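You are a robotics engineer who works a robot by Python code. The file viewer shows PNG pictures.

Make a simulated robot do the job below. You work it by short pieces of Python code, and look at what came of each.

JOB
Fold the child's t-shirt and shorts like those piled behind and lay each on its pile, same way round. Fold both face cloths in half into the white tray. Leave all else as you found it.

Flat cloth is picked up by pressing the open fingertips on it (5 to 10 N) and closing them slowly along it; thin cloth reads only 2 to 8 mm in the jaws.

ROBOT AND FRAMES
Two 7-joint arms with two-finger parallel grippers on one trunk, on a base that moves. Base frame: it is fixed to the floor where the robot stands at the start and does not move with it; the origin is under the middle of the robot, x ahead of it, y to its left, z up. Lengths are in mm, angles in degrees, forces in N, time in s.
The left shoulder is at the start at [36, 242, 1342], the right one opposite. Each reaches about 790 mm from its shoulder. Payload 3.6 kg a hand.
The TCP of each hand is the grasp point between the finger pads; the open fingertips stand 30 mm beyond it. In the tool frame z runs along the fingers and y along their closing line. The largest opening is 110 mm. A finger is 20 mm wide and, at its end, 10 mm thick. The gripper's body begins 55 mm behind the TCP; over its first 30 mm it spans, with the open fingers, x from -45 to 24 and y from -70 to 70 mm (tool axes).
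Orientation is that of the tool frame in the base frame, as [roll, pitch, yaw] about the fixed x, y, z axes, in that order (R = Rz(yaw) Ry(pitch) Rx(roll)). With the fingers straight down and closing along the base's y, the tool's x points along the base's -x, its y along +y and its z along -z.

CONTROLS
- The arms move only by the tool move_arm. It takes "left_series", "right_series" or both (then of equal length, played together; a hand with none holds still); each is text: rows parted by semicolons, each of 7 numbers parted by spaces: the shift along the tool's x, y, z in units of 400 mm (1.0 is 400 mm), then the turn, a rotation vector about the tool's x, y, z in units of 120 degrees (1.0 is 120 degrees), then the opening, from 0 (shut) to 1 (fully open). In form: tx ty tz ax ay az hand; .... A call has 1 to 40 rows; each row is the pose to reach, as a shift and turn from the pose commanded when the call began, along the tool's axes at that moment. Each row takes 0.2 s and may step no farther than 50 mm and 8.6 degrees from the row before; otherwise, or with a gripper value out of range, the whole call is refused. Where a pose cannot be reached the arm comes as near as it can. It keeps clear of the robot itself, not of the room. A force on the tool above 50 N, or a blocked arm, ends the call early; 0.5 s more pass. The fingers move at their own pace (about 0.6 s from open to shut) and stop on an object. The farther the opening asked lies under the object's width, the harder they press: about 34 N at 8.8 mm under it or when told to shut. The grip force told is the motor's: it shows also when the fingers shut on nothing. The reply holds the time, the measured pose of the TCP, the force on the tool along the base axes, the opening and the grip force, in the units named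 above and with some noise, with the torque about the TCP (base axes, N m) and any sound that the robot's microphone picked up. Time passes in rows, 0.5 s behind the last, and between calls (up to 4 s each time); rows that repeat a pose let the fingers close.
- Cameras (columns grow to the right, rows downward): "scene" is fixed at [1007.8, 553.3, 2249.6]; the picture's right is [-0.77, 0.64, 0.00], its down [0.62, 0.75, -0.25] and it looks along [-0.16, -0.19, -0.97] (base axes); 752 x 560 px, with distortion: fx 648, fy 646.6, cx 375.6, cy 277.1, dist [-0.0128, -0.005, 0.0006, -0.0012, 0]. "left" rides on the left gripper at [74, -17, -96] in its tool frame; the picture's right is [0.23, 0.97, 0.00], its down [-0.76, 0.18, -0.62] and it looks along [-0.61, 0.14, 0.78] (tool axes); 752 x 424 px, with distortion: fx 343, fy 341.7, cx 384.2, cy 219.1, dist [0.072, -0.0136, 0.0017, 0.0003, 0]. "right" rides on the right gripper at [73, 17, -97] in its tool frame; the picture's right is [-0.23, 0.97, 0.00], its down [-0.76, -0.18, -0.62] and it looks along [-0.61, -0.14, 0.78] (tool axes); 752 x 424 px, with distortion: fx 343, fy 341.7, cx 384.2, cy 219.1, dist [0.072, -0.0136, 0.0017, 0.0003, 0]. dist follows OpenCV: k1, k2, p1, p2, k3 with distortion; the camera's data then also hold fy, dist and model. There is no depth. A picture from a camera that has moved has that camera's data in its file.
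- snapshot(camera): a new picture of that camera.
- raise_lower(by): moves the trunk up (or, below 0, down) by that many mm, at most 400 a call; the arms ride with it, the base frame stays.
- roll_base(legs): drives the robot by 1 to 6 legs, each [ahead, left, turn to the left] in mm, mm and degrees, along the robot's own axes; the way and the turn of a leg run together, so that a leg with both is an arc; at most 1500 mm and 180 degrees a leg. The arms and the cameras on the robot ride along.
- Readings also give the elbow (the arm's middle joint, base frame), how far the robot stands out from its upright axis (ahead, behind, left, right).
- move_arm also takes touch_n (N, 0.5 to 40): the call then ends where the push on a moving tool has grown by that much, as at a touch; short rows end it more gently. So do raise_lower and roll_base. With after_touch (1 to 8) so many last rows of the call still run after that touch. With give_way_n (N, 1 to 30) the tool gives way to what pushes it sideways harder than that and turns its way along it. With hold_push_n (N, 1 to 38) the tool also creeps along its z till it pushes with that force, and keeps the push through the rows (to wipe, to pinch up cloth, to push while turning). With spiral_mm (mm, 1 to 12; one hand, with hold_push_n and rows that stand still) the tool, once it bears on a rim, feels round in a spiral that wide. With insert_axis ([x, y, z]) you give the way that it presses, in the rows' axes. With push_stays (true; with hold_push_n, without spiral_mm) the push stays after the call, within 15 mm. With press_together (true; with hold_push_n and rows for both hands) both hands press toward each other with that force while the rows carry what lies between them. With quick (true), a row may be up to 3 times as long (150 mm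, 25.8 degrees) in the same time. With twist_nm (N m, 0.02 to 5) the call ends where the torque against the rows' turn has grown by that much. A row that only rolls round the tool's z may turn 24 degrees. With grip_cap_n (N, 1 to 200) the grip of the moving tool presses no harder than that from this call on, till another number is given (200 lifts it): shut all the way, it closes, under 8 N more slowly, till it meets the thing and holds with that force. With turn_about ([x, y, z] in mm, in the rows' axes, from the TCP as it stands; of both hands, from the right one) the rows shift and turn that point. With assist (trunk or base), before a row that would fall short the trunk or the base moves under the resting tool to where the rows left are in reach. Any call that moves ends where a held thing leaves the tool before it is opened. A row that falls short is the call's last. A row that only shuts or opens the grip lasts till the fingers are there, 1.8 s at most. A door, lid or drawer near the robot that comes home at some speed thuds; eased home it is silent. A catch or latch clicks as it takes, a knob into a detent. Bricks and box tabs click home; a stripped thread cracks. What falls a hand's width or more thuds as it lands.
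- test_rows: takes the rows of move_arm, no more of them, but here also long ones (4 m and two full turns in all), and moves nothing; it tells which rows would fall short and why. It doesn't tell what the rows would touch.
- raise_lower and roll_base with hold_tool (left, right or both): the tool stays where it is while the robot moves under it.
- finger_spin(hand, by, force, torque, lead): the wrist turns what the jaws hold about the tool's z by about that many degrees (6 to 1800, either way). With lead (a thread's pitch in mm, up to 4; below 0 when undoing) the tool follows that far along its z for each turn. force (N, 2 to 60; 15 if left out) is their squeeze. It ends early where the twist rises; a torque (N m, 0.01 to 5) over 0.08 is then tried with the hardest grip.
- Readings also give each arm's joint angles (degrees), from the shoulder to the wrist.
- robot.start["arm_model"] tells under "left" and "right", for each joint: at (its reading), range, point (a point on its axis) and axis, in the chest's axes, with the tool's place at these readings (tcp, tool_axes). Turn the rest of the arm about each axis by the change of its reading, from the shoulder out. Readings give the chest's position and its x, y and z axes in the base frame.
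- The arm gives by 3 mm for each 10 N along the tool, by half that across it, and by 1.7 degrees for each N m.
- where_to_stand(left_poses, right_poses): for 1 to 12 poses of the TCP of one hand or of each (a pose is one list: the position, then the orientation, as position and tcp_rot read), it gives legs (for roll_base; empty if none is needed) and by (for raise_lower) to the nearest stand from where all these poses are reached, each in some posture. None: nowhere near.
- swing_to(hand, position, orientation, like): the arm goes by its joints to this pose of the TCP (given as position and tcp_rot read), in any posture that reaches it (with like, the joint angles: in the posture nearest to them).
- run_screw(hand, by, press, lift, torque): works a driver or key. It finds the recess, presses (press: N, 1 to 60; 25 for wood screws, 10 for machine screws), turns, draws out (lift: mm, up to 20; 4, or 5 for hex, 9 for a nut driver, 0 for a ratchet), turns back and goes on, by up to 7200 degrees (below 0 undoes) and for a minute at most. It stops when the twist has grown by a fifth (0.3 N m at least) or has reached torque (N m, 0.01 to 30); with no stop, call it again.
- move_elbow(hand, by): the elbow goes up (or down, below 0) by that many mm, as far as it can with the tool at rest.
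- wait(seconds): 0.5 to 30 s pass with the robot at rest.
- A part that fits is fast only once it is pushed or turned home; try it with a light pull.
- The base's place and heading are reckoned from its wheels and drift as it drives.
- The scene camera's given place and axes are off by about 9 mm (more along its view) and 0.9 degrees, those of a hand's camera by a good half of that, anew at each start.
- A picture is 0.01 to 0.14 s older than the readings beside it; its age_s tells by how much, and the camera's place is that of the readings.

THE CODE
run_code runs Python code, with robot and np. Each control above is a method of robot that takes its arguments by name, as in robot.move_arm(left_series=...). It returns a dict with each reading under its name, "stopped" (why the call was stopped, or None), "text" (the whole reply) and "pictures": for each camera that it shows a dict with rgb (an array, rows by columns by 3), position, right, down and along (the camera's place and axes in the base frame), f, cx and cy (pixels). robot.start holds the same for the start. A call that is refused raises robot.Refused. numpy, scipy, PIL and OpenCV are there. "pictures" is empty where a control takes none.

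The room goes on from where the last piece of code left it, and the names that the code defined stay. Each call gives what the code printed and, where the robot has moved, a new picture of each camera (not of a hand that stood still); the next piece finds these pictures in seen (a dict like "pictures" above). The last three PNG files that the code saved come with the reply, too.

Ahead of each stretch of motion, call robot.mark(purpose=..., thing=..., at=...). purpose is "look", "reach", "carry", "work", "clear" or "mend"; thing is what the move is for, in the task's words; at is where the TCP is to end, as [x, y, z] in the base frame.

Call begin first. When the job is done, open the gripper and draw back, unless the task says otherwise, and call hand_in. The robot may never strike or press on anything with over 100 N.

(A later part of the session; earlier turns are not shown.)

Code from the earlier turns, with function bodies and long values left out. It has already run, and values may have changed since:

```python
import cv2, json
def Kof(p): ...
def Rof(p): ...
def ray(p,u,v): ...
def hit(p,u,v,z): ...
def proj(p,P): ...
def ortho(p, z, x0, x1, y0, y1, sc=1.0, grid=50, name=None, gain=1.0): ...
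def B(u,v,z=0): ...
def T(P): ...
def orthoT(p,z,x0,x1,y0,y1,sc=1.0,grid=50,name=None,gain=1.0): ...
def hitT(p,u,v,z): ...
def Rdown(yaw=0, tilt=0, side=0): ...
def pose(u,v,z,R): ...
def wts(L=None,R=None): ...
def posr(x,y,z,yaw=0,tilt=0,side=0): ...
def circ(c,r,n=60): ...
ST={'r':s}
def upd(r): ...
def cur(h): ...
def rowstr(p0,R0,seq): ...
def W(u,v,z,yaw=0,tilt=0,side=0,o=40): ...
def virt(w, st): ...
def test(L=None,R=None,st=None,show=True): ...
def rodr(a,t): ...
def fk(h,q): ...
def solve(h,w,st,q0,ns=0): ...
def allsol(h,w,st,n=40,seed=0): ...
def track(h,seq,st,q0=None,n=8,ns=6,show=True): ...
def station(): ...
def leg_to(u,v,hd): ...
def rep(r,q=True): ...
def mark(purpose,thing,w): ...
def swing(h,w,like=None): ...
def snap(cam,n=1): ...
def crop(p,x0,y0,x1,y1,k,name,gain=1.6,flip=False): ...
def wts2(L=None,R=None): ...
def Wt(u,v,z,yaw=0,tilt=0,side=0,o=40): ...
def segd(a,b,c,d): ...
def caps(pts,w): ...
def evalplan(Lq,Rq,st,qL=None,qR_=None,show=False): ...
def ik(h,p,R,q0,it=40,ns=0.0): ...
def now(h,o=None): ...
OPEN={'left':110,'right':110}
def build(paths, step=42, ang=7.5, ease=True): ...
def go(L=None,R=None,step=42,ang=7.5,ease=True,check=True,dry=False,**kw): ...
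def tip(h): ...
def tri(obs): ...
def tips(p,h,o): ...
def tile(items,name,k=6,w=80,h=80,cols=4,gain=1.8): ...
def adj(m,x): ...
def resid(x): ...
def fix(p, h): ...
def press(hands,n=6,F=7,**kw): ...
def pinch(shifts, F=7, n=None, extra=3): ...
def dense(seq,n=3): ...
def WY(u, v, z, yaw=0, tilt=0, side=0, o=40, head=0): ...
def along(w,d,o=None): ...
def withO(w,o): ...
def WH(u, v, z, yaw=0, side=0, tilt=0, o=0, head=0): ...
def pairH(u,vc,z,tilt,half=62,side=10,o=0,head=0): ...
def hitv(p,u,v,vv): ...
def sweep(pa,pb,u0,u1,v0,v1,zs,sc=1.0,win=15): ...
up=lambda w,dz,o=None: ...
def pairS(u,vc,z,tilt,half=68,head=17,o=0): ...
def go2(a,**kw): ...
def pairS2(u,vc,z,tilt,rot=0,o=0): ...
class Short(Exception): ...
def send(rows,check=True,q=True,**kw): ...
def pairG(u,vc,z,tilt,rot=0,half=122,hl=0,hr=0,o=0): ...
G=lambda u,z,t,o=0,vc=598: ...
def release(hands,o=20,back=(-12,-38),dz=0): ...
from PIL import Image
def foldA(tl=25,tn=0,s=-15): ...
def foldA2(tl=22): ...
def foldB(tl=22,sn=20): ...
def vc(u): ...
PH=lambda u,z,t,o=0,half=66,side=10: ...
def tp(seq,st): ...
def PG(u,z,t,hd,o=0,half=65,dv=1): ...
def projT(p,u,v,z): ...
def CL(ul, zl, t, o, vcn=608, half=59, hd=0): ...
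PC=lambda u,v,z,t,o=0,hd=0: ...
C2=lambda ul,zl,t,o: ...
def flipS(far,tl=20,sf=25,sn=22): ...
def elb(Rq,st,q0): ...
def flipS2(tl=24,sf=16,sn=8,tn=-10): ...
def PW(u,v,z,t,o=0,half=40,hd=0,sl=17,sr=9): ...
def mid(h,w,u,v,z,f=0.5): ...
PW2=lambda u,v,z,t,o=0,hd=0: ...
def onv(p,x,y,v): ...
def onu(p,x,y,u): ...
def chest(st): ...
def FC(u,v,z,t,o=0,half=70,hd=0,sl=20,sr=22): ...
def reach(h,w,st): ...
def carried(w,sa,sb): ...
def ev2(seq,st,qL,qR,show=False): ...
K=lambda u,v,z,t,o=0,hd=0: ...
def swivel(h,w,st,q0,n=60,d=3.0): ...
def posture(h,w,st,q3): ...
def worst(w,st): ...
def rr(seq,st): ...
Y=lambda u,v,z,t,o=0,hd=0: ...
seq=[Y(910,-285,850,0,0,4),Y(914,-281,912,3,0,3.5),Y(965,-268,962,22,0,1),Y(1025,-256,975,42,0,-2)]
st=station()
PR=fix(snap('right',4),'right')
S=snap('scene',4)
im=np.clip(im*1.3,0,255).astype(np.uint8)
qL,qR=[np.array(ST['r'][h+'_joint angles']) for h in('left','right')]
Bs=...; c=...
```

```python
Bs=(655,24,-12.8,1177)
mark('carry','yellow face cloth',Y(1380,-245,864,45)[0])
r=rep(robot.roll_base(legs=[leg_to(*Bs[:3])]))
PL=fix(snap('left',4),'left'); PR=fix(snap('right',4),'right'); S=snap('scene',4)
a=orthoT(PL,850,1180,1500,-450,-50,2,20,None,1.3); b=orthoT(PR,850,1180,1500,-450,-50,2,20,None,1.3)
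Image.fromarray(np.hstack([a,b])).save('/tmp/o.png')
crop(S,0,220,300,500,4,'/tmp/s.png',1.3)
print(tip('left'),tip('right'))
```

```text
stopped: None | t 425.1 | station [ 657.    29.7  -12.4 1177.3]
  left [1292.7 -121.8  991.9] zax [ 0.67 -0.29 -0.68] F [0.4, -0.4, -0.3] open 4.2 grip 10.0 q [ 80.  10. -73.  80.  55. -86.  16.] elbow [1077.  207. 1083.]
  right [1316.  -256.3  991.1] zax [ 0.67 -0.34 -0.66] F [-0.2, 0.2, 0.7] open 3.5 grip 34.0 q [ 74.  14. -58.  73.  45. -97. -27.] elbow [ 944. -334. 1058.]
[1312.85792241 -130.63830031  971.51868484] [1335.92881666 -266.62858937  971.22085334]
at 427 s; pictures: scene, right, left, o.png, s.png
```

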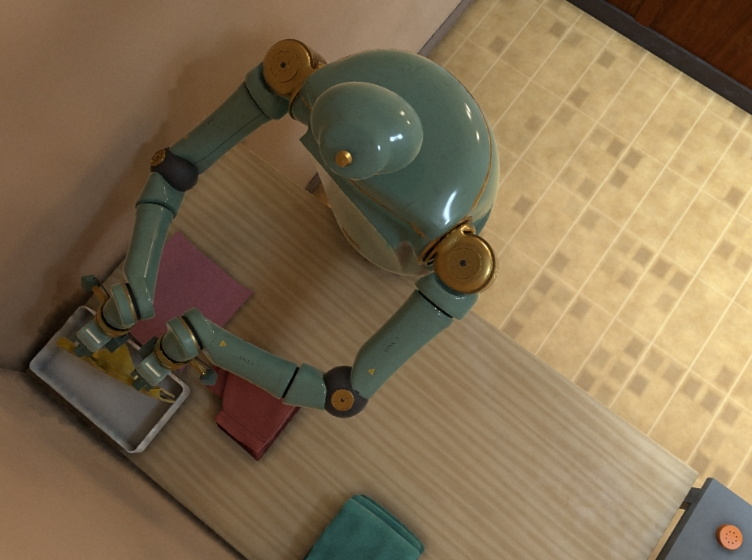

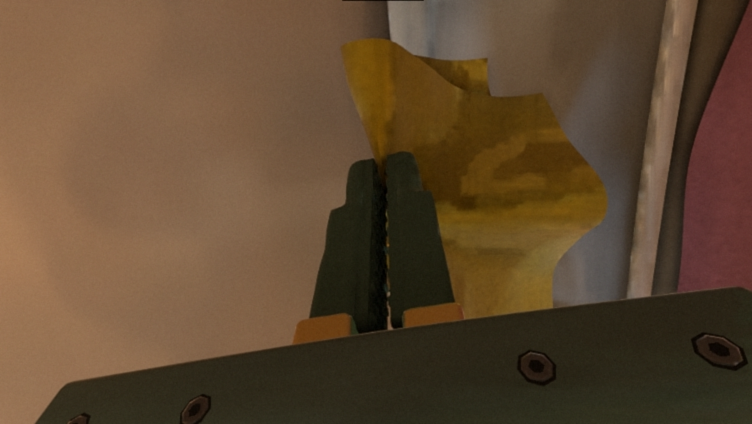

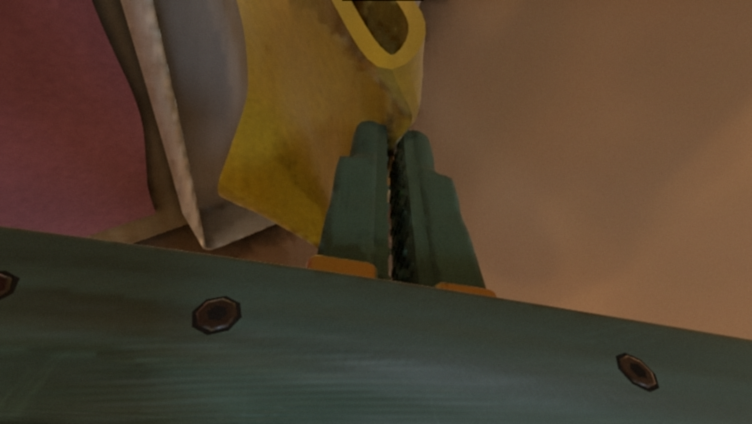

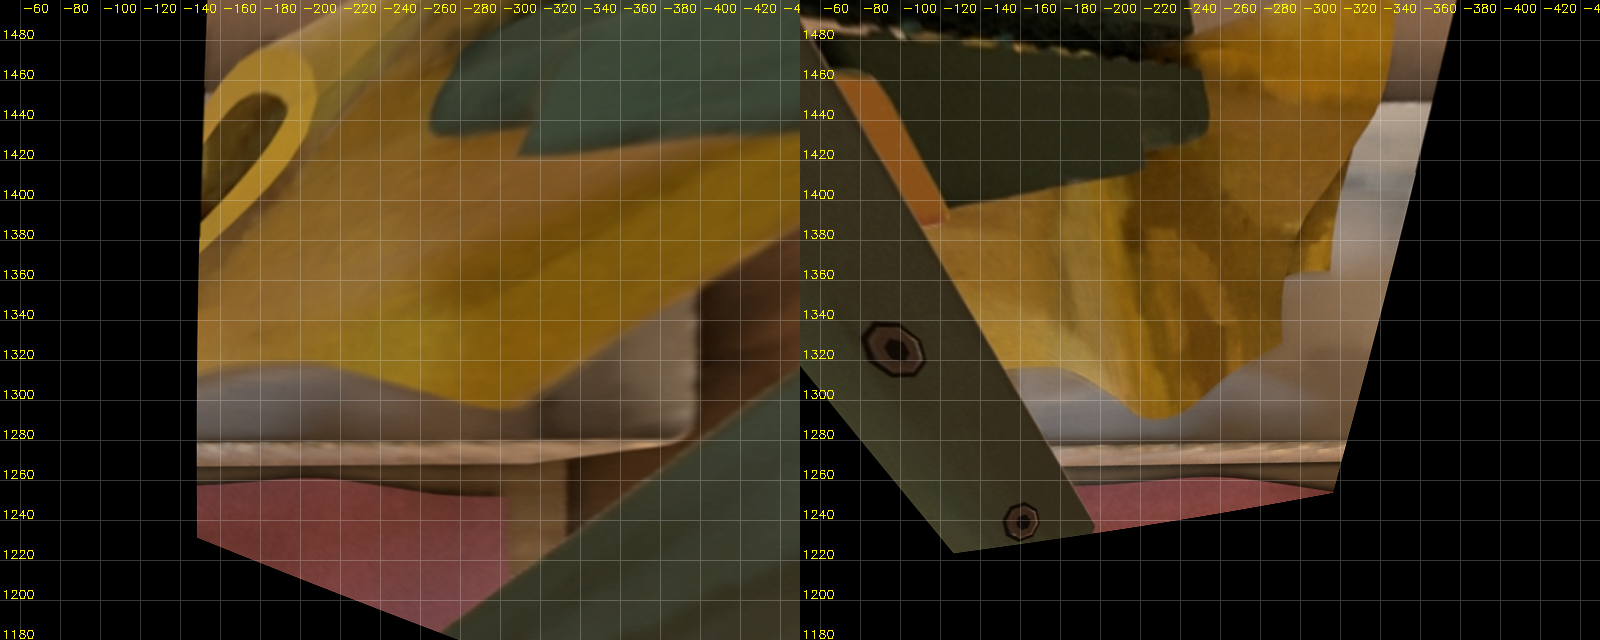

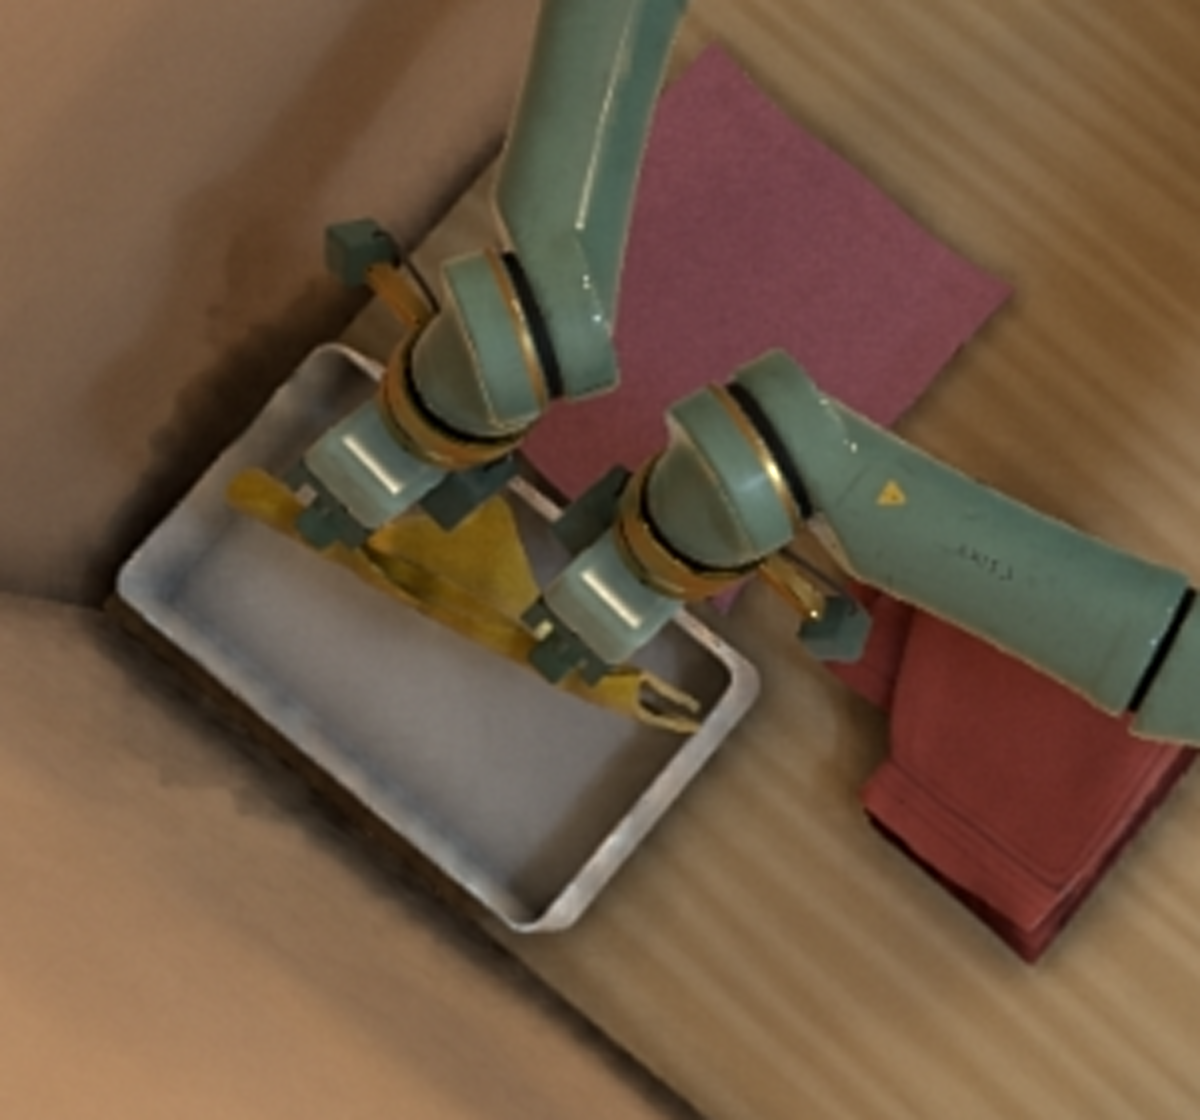

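```python
sw=[Y(1277,-226,976,23,0,3.5),Y(1246,-242,957,11),Y(1256,-245,921,11),Y(1292,-245,894,20),Y(1328,-245,878,30)]
st=station(); print(rr(sw+[Y(1380,-245,864,45)],st))
mark('carry','yellow face cloth',Y(1380,-245,864,45)[0])
go([p[0] for p in sw],[p[1] for p in sw],step=20,ang=5.5)
PL=fix(snap('left',4),'left'); PR=fix(snap('right',4),'right'); S=snap('scene',4)
crop(S,0,220,300,500,4,'/tmp/s.png',1.3)
print(tip('left'),tip('right'))
```

```text
[(518, 520, -363), (540, 530, -360), (552, 543, -349), (561, 554, -337), (570, 565, -323), (590, 588, -285)]
rows 12
stopped: None | t 430.2 | station [ 656.9   29.8  -12.4 1177.2]
  left [1313.9 -164.2  902.3] zax [ 0.45 -0.41 -0.79] F [-0.5, 0.0, -0.1] open 4.2 grip 9.0 q [ 77.  -2. -68.  48.  64. -64. -17.] elbow [1056.  147. 1066.]
  right [1315.1 -300.3  901.1] zax [ 0.44 -0.45 -0.77] F [-0.3, 0.0, 0.7] open 3.2 grip 33.8 q [ 74.   8. -60.  50.  45. -93. -29.] elbow [ 954. -302. 1054.]
  >> left joints allow a turn about the tool's z of [160.0, -130.0]
  >> right joints allow a turn about the tool's z of [240.0, -150.0]
[1327.49259955 -176.33968838  878.469708  ] [1328.3946137  -313.88789942  877.90486305]
at 431 s; pictures: scene, right, left, s.png
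```

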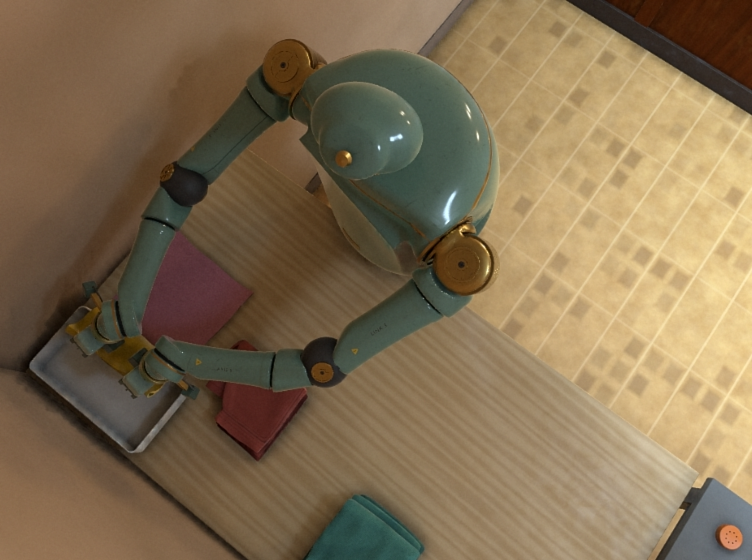

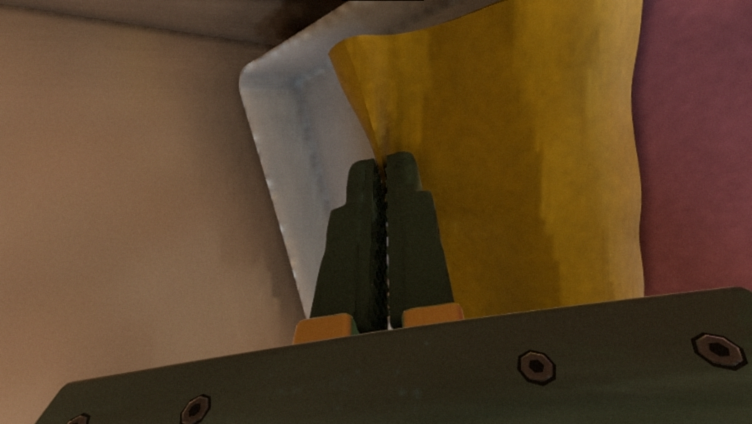

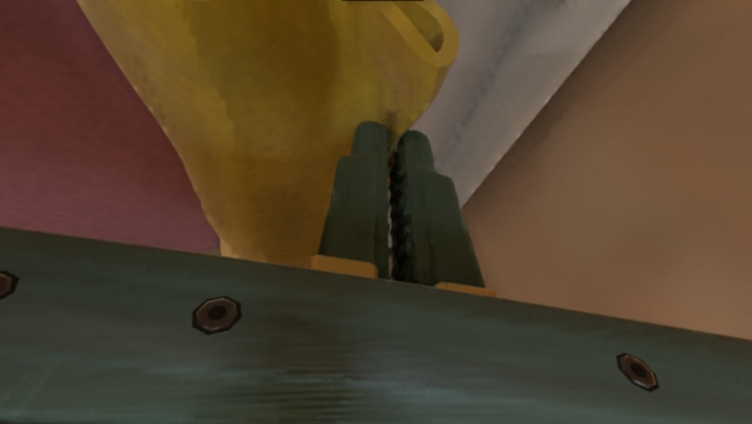

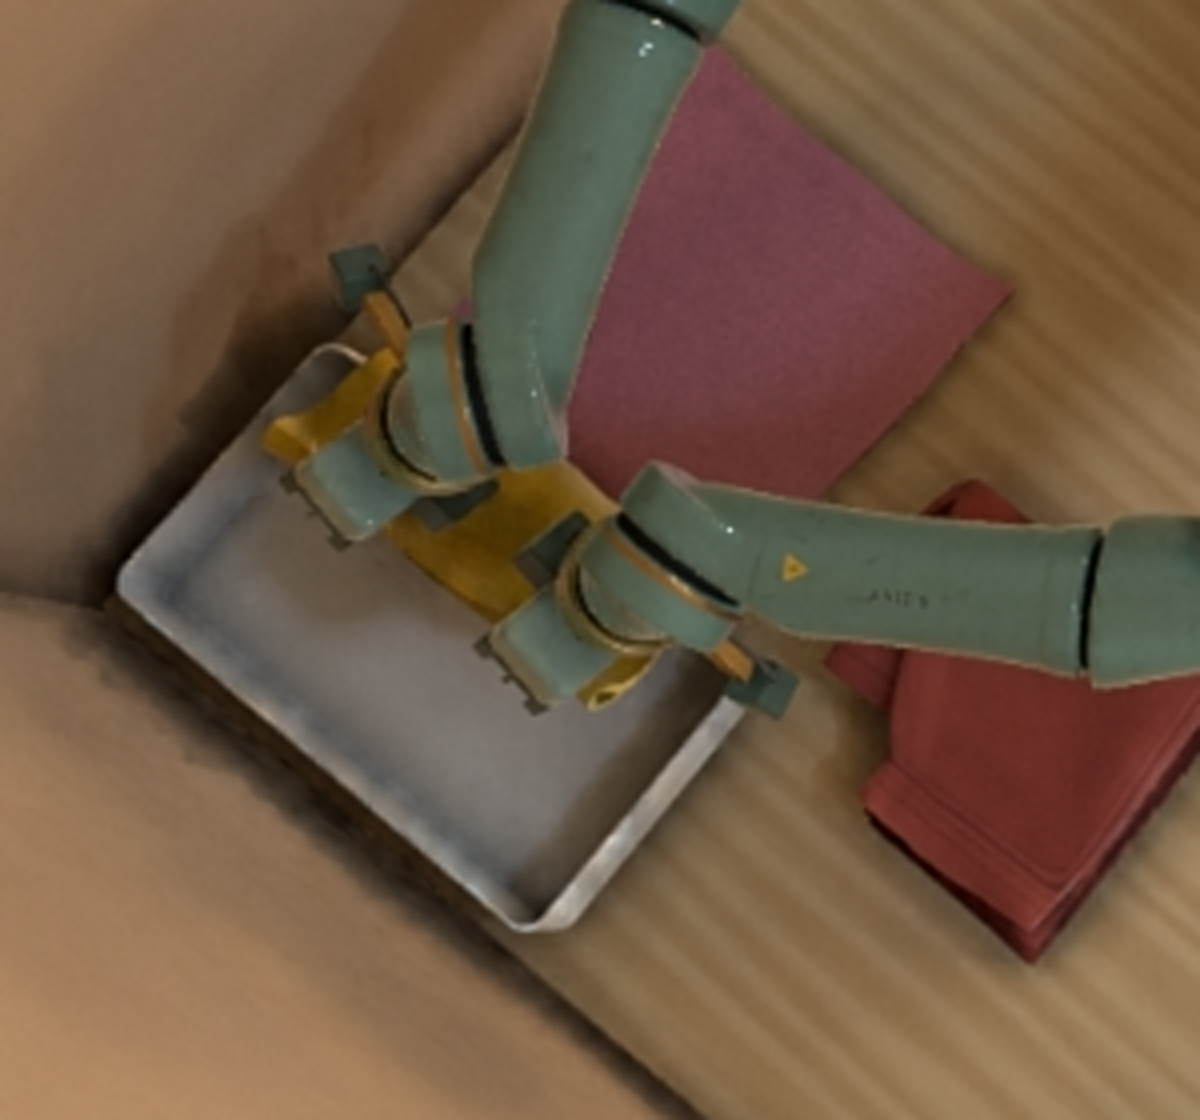

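```python
sw=[Y(1355,-244,869,37),Y(1381,-244,864,45)]
go([p[0] for p in sw],[p[1] for p in sw],step=12,ang=4)
PL=fix(snap('left',4),'left'); PR=fix(snap('right',4),'right'); S=snap('scene',4)
crop(S,0,220,300,500,4,'/tmp/s.png',1.3)
print(tip('left'),tip('right'))
```

```text
rows 5
stopped: None | t 432.8 | station [ 656.9   29.8  -12.4 1177.2]
  left [1362.2 -163.2  883.2] zax [ 0.65 -0.4  -0.64] F [-0.1, 0.2, 0.3] open 4.2 grip 9.7 q [ 76.  -7. -74.  34.  46. -42. -21.] elbow [1045.  121. 1063.]
  right [1361.7 -298.3  882.2] zax [ 0.63 -0.46 -0.63] F [0.0, -0.1, 0.3] open 3.2 grip 33.8 q [ 75.   1. -67.  33.  28. -66. -25.] elbow [ 964. -268. 1059.]
  >> left joints allow a turn about the tool's z of [160.0, -130.0]
  >> right joints allow a turn about the tool's z of [220.0, -160.0]
[1381.7357058  -175.31693461  863.9355091 ] [1380.58768866 -311.99635567  863.34484226]
at 433 s; pictures: scene, right, left, s.png
```

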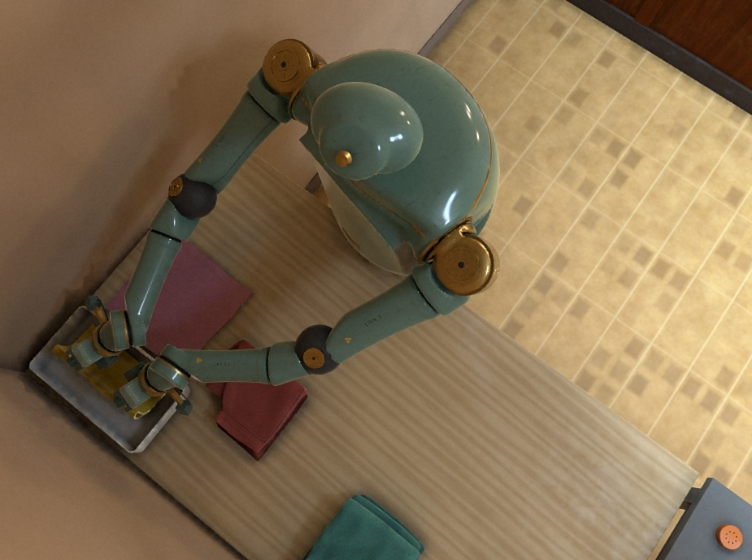

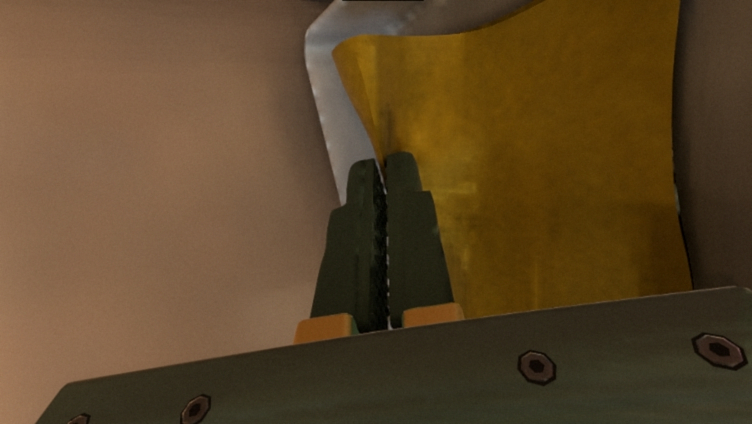

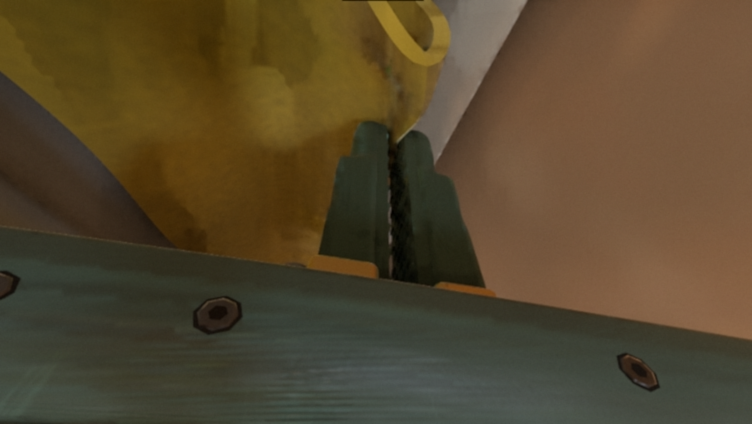

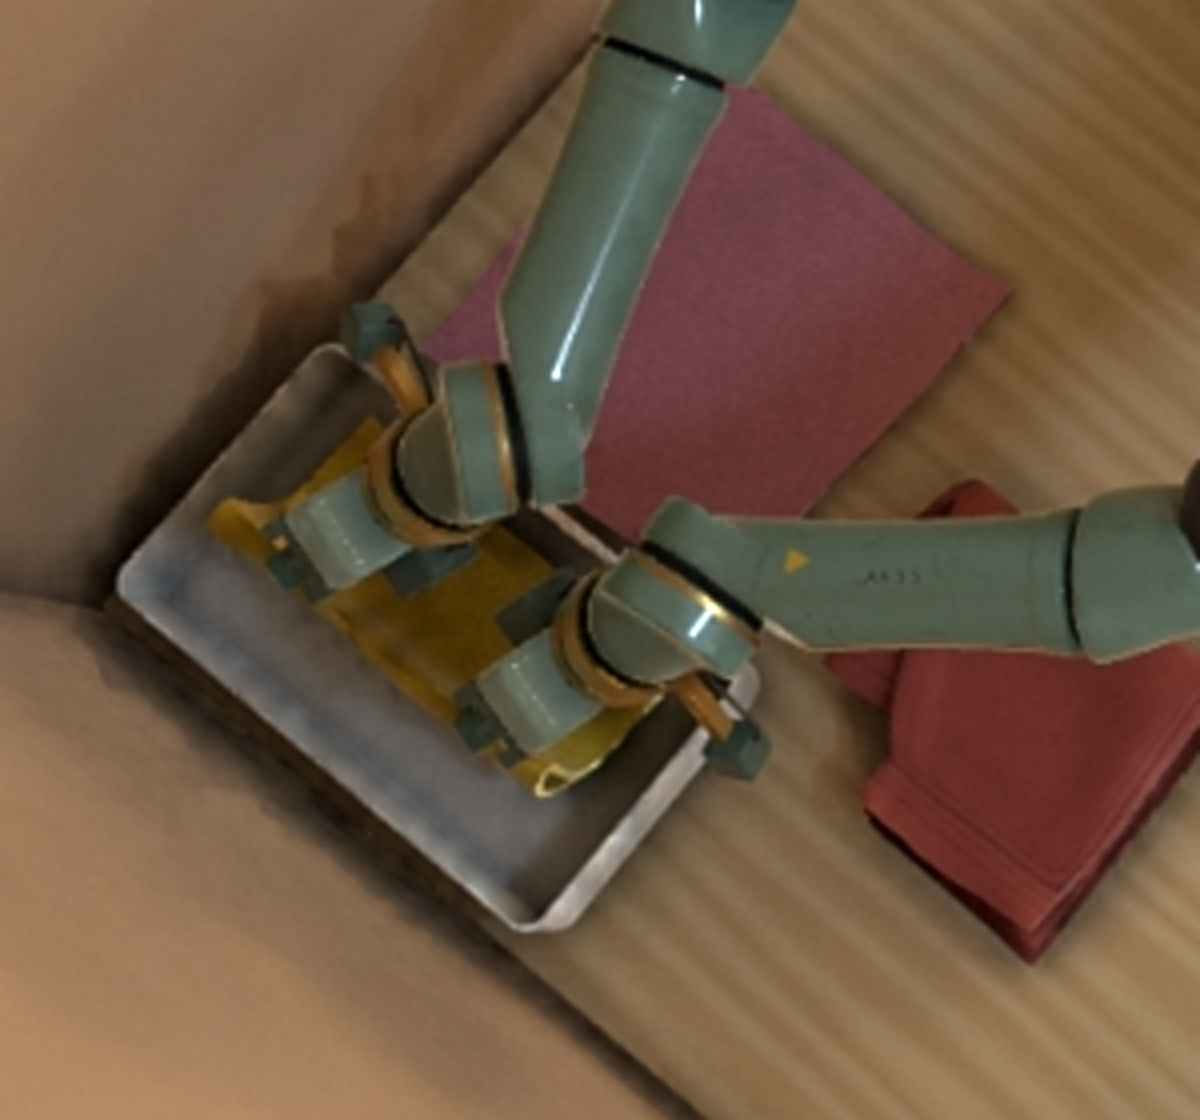

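```python
for z in(808,816):
    print(z,[np.round(hitT(PR,x,y,z)) for x,y in[(680,5),(673,100),(678,200),(691,285)]],[np.round(hitT(PL,x,y,z)) for x,y in[(2,75),(100,160),(170,243)]],np.round(hitT(S,372/4-.4,220+418/4-.4,z)+[17,8,0]),np.round(hitT(S,530/4-.4,220+545/4-.4,z)+[17,8,0]))
print(tri([(PR,335,42),(dict(S,position=np.array(S['position'])+B(17,8,0)),212/4-.4,220+515/4-.4)]))
print(tri([(PL,435,55),(dict(S,position=np.array(S['position'])+B(17,8,0)),540/4-.4,220+790/4-.4)]))
```

```text
808 [array([1303., -344.,  808.]), array([1305., -318.,  808.]), array([1305., -286.,  808.]), array([1303., -256.,  808.])] [array([1298., -155.,  808.]), array([1302., -192.,  808.]), array([1301., -264.,  808.])] [1300. -366.  808.] [1300. -246.  808.]
816 [array([1301., -342.,  816.]), array([1303., -318.,  816.]), array([1303., -288.,  816.]), array([1301., -260.,  816.])] [array([1299., -149.,  816.]), array([1302., -183.,  816.]), array([1302., -250.,  816.])] [1299. -362.  816.] [1299. -242.  816.]
(array([1382.2, -365.4,  873.6]), [2.3, 2.3])
(array([1385.8, -133.6,  865.9]), [0.8, 0.8])
at 433 s; pictures: none, as the robot has not moved
```

```python
def letgo(seq,t):
    # seq: (opening, shift along the closing line toward the upper finger, draw back along the fingers)
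    n=B(np.cos(np.radians(t)),0,np.sin(np.radians(t))); a=B(-np.sin(np.radians(t)),0,np.cos(np.radians(t)))
    return {h:[(cur(h)[0]+n*s+a*b,cur(h)[1],o) for o,s,b in seq] for h in('left','right')}
rows=letgo([(14,3,0),(24,7,2),(32,11,8),(36,13,20),(38,15,38)],45)
for k,(i,h) in enumerate(enumerate(('left','right'))):
    e=Y(1335,-244,930,34,40)[i]; w=rows[h][-1]
    rows[h]+=dense([w,e],2)[1:]
print(rr(list(zip(rows['left'],rows['right'])),station()))
mark('clear','yellow face cloth',rows['left'][-1])
send(rows)
PL=fix(snap('left',4),'left'); PR=fix(snap('right',4),'right'); S=snap('scene',4)
crop(S,0,220,300,500,4,'/tmp/s.png',1.3)
```

```text
[(591, 590, -278), (591, 591, -277), (588, 587, -285), (580, 578, -303), (568, 563, -324), (562, 557, -333), (558, 552, -338)]
stopped: None | t 434.7 | station [ 656.9   29.8  -12.4 1176.8]
  left [1320.  -163.4  952.1] zax [ 0.51 -0.41 -0.76] F [0.5, 0.1, 0.0] open 39.1 grip 0.0 q [ 80.   0. -69.  55.  63. -69. -12.] elbow [1066.  158. 1083.]
  right [1320.4 -299.9  952. ] zax [ 0.5  -0.45 -0.74] F [0.1, -0.1, 0.3] open 39.3 grip 0.0 q [ 76.  10. -59.  57.  47. -98. -26.] elbow [ 955. -317. 1067.]
  >> left joints allow a turn about the tool's z of [160.0, -130.0]
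  >> right joints allow a turn about the tool's z of [240.0, -150.0]
at 435 s; pictures: scene, right, left, s.png
```

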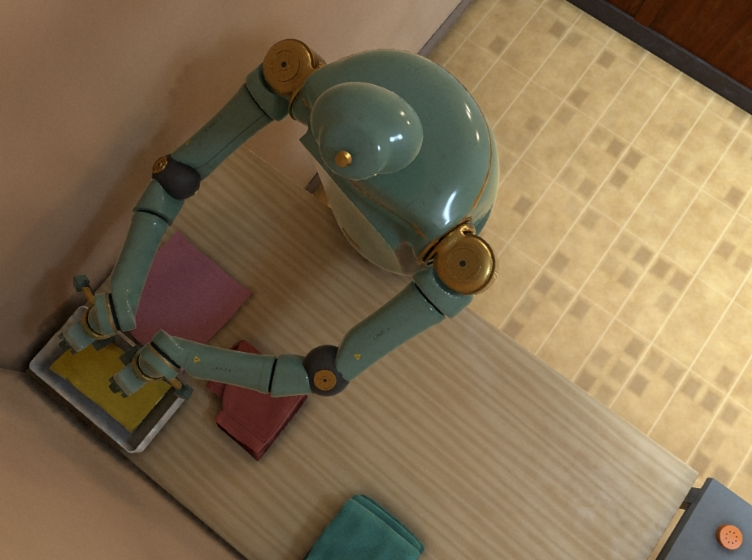

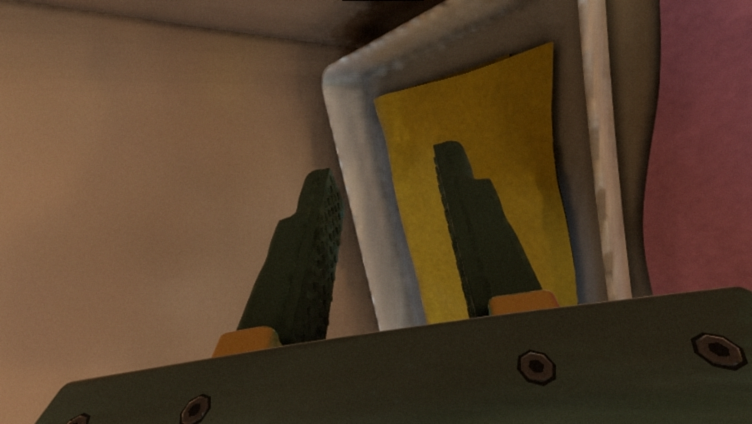

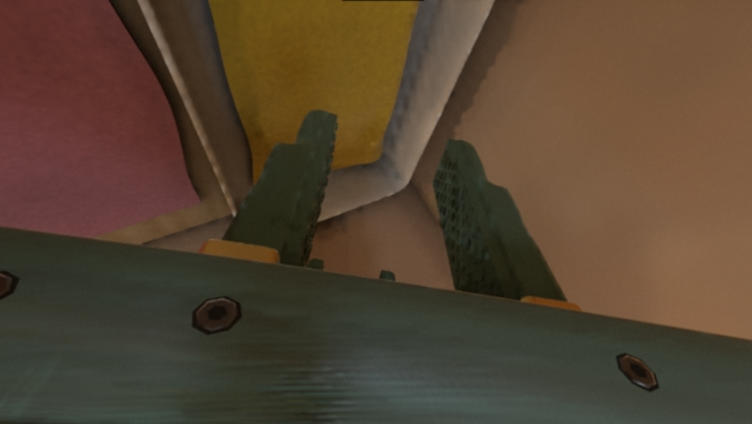

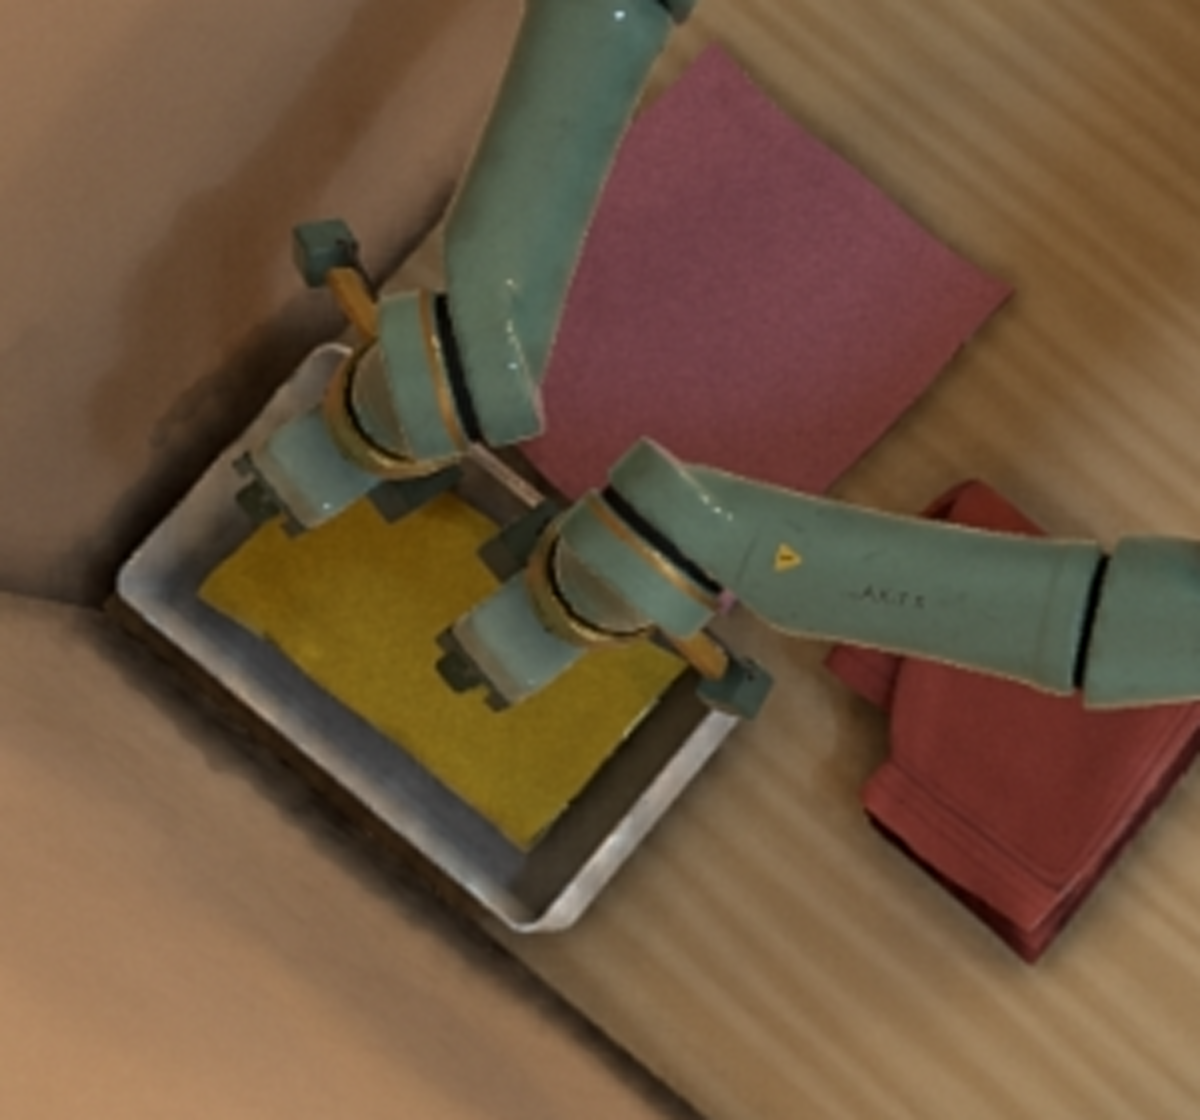

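```python
K=lambda u,v,z,t,o=0,hd=0,half=69:FC(u,v,z,t,o,half,hd,21,23)
C=(603,66,-16.5,1177)
pre=K(1144,-250,870,0,40,-2.6); m=K(1185,-250,915,12,40,-3)
c=tuple(carried(now(h,OPEN[h]),station(),C) for h in('left','right'))
print(rr([c,m,pre,K(1143,-253,806,0,40,-2.6),K(1146,-251,912,3,0,-2),K(1185,-250,950,12,0,-3)],C))
mark('reach','pink face cloth',K(1143,-253,806,0,40,-2.6)[0])
r=rep(robot.roll_base(legs=[leg_to(*C[:3])]))
if r['stopped'] is None:
    go([m[0],pre[0]],[m[1],pre[1]],step=35)
PL=fix(snap('left',4),'left'); PR=fix(snap('right',4),'right'); S=snap('scene',4)
a=orthoT(PL,804,960,1320,-450,-70,2,20,None,1.3); b=orthoT(PR,804,960,1320,-450,-70,2,20,None,1.3)
Image.fromarray(np.hstack([a,b])).save('/tmp/o.png')
orthoT(S,810,960,1480,-450,-50,2,20,'/tmp/s.png',1.3)
```

```text
[(559, 552, -324), (556, 542, -342), (564, 549, -336), (580, 563, -319), (551, 534, -351), (553, 539, -345)]
stopped: None | t 436.1 | station [ 597.6   63.4  -16.9 1176.9]
  left [1250.2 -175.7  951.9] zax [ 0.48 -0.45 -0.76] F [0.1, -0.1, -0.2] open 39.1 grip 0.2 q [ 80.   0. -69.  55.  63. -69. -12.] elbow [1020.  164. 1083.]
  right [1239.9 -312.   952. ] zax [ 0.46 -0.49 -0.74] F [0.1, -0.1, 0.3] open 39.3 grip 0.0 q [ 76.  10. -59.  57.  47. -98. -26.] elbow [ 874. -302. 1067.]
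rows 5
stopped: None | t 437.7 | station [ 597.8   63.2  -16.8 1177.2]
  left [1147.2 -170.3  898.7] zax [-0.02 -0.35 -0.93] F [0.4, 0.1, -0.1] open 39.1 grip 0.1 q [ 75.  -3. -63.  53.  91. -93.  -0.] elbow [1006.  149. 1062.]
  right [1141.  -307.3  898.3] zax [-0.02 -0.39 -0.92] F [0.4, 0.7, 0.2] open 39.3 grip 0.1 q [  70.    9.  -49.   58.   76. -138.  -24.] elbow [ 864. -298. 1040.]
  >> left joints allow a turn about the tool's z of [160.0, -130.0]
  >> right joints allow a turn about the tool's z of [240.0, -150.0]
at 438 s; pictures: scene, right, left, o.png, s.png
```

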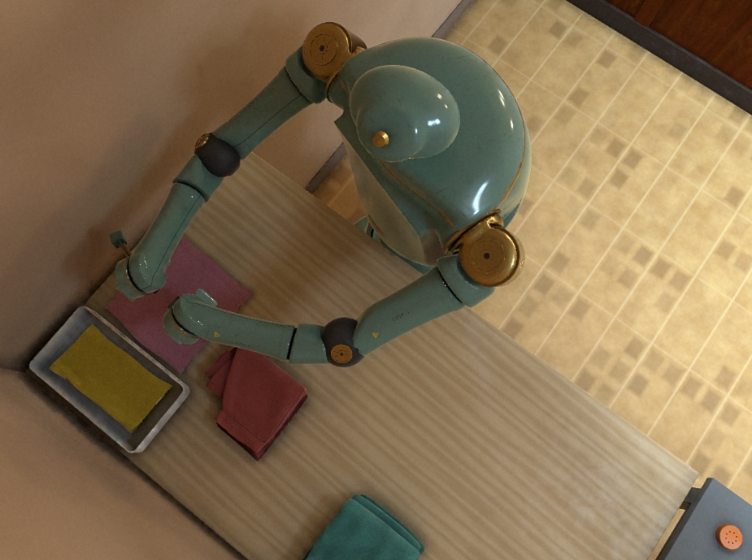

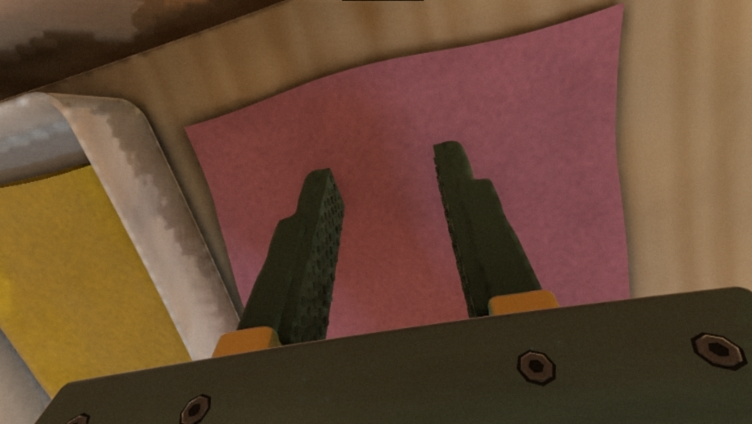

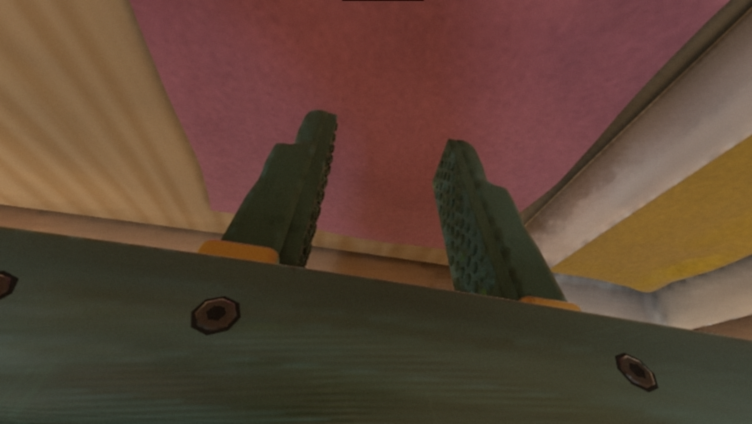

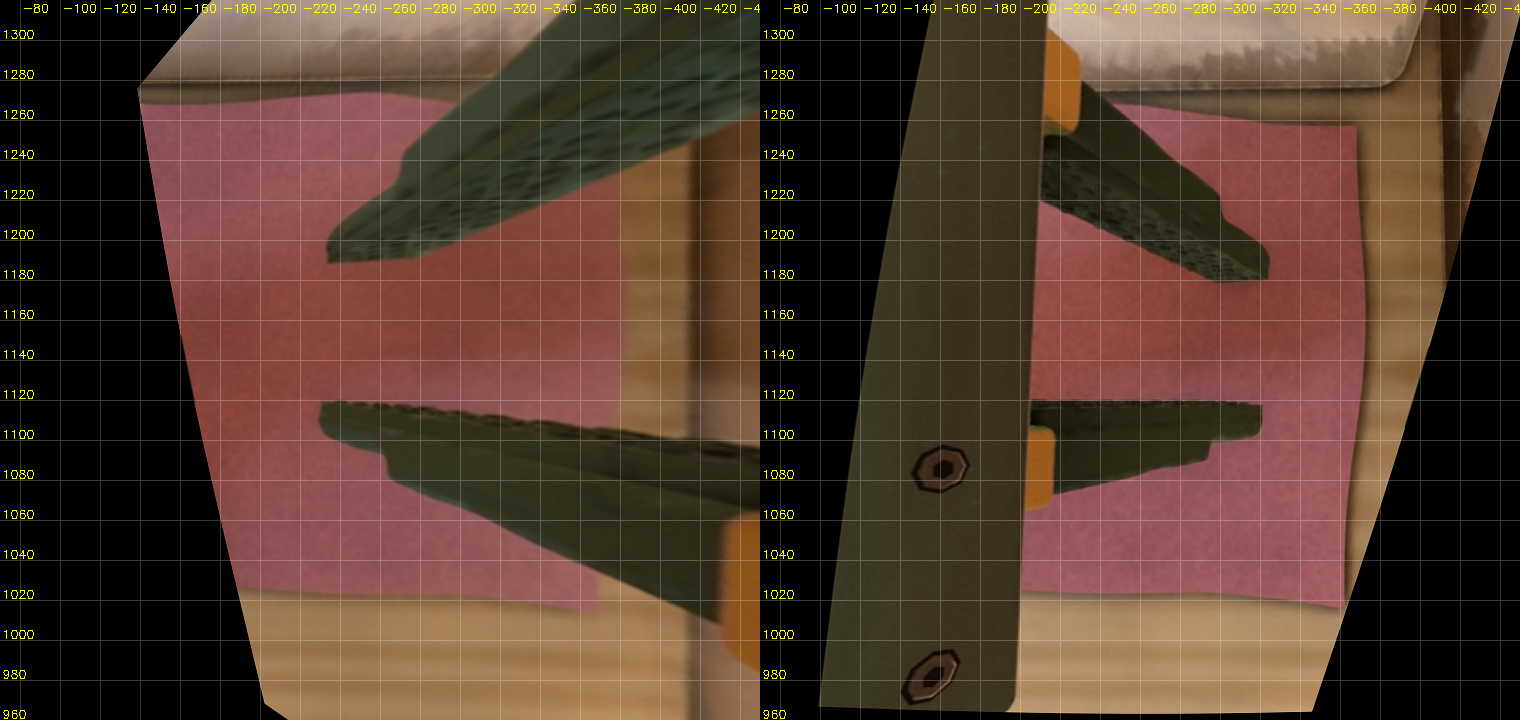

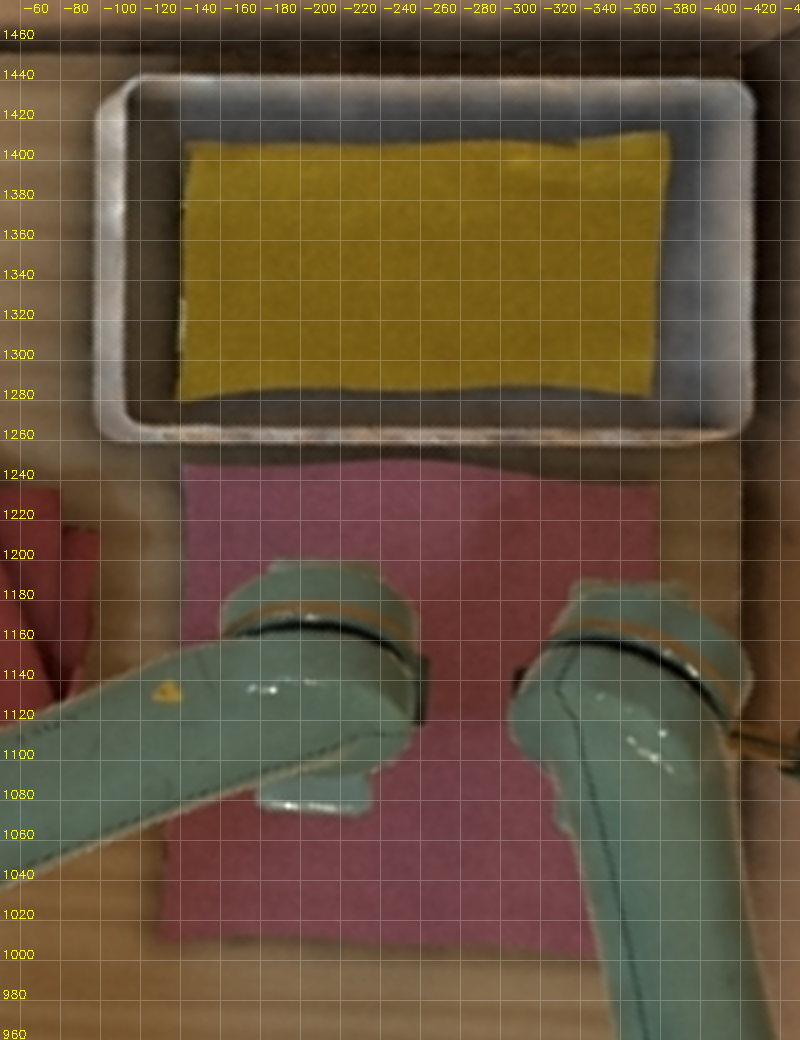

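```python
g=K(1143.5,-248.5,810,0,40,-3)
print(rr([g,K(1143.5,-251,803,0,40,-3)],station()))
go([g[0]],[g[1]],step=30)
mark('work','pink face cloth',K(1143.5,-251,806,0,0,-3)[0])
r=press(['left','right'],4,7)
print(tip('left'),tip('right'),[np.round(T(r[h+'_moment']),3) for h in('left','right')])
if r['stopped'] is None and min(r[h+'_force'][2] for h in('left','right'))>4:
    pinch({'left':(0,0,0),'right':(0,0,0)},F=7,n=9,extra=2)
    print(tip('left'),tip('right'))
S=snap('scene',4); orthoT(S,803,960,1320,-450,-50,2,20,'/tmp/o.png',1.3)
```

```text
[(577, 569, -311), (581, 571, -310)]
rows 3
stopped: None | t 438.8 | station [ 597.8   63.2  -16.8 1177.1]
  left [1147.1 -168.7  838. ] zax [-0.02 -0.36 -0.93] F [0.2, 0.2, 0.2] open 39.1 grip 0.0 q [ 71.  -5. -63.  46.  86. -84.  -9.] elbow [ 992.  142. 1040.]
  right [1140.8 -305.2  837.6] zax [-0.02 -0.39 -0.92] F [-0.1, -0.3, 0.8] open 39.3 grip 0.0 q [  67.    8.  -54.   51.   66. -122.  -31.] elbow [ 860. -287. 1025.]
  >> left joints allow a turn about the tool's z of [160.0, -130.0]
  >> right joints allow a turn about the tool's z of [240.0, -140.0]
stopped: None | t 439.9 | station [ 597.8   63.2  -16.8 1177.2]
  left [1147.2 -169.9  836.3] zax [-0.02 -0.36 -0.93] F [-0.1, 1.6, 6.6] open 39.1 grip 0.1 
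  right [1140.4 -307.6  833.3] zax [-0.02 -0.39 -0.92] F [0.3, 1.2, 5.5] open 39.3 grip 0.1 
  >> left joints allow a turn about the tool's z of [160.0, -130.0]
  >> right joints allow a turn about the tool's z of [240.0, -140.0]
[1146.73687606 -180.75010204  808.34964631] [1139.91615194 -319.37326929  805.72610781] [array([0.01 , 0.039, 0.   ]), array([0.024, 0.015, 0.02 ])]
stopped: None | t 453.3 | station [ 597.8   63.2  -16.9 1177.1]
  left [1146.7 -171.   836.2] zax [-0.02 -0.37 -0.93] F [0.1, -0.1, 6.8] open 4.9 grip 7.1 
  right [1140.9 -308.3  833.1] zax [-0.02 -0.39 -0.92] F [0.1, 1.5, 7.3] open 3.9 grip 33.7 
  >> left joints allow a turn about the tool's z of [160.0, -130.0]
  >> right joints allow a turn about the tool's z of [240.0, -140.0]
[1146.1003522  -182.05371848  808.32606531] [1140.43144282 -320.07442129  805.50535508]
at 453 s; pictures: scene, right, left, o.png
```

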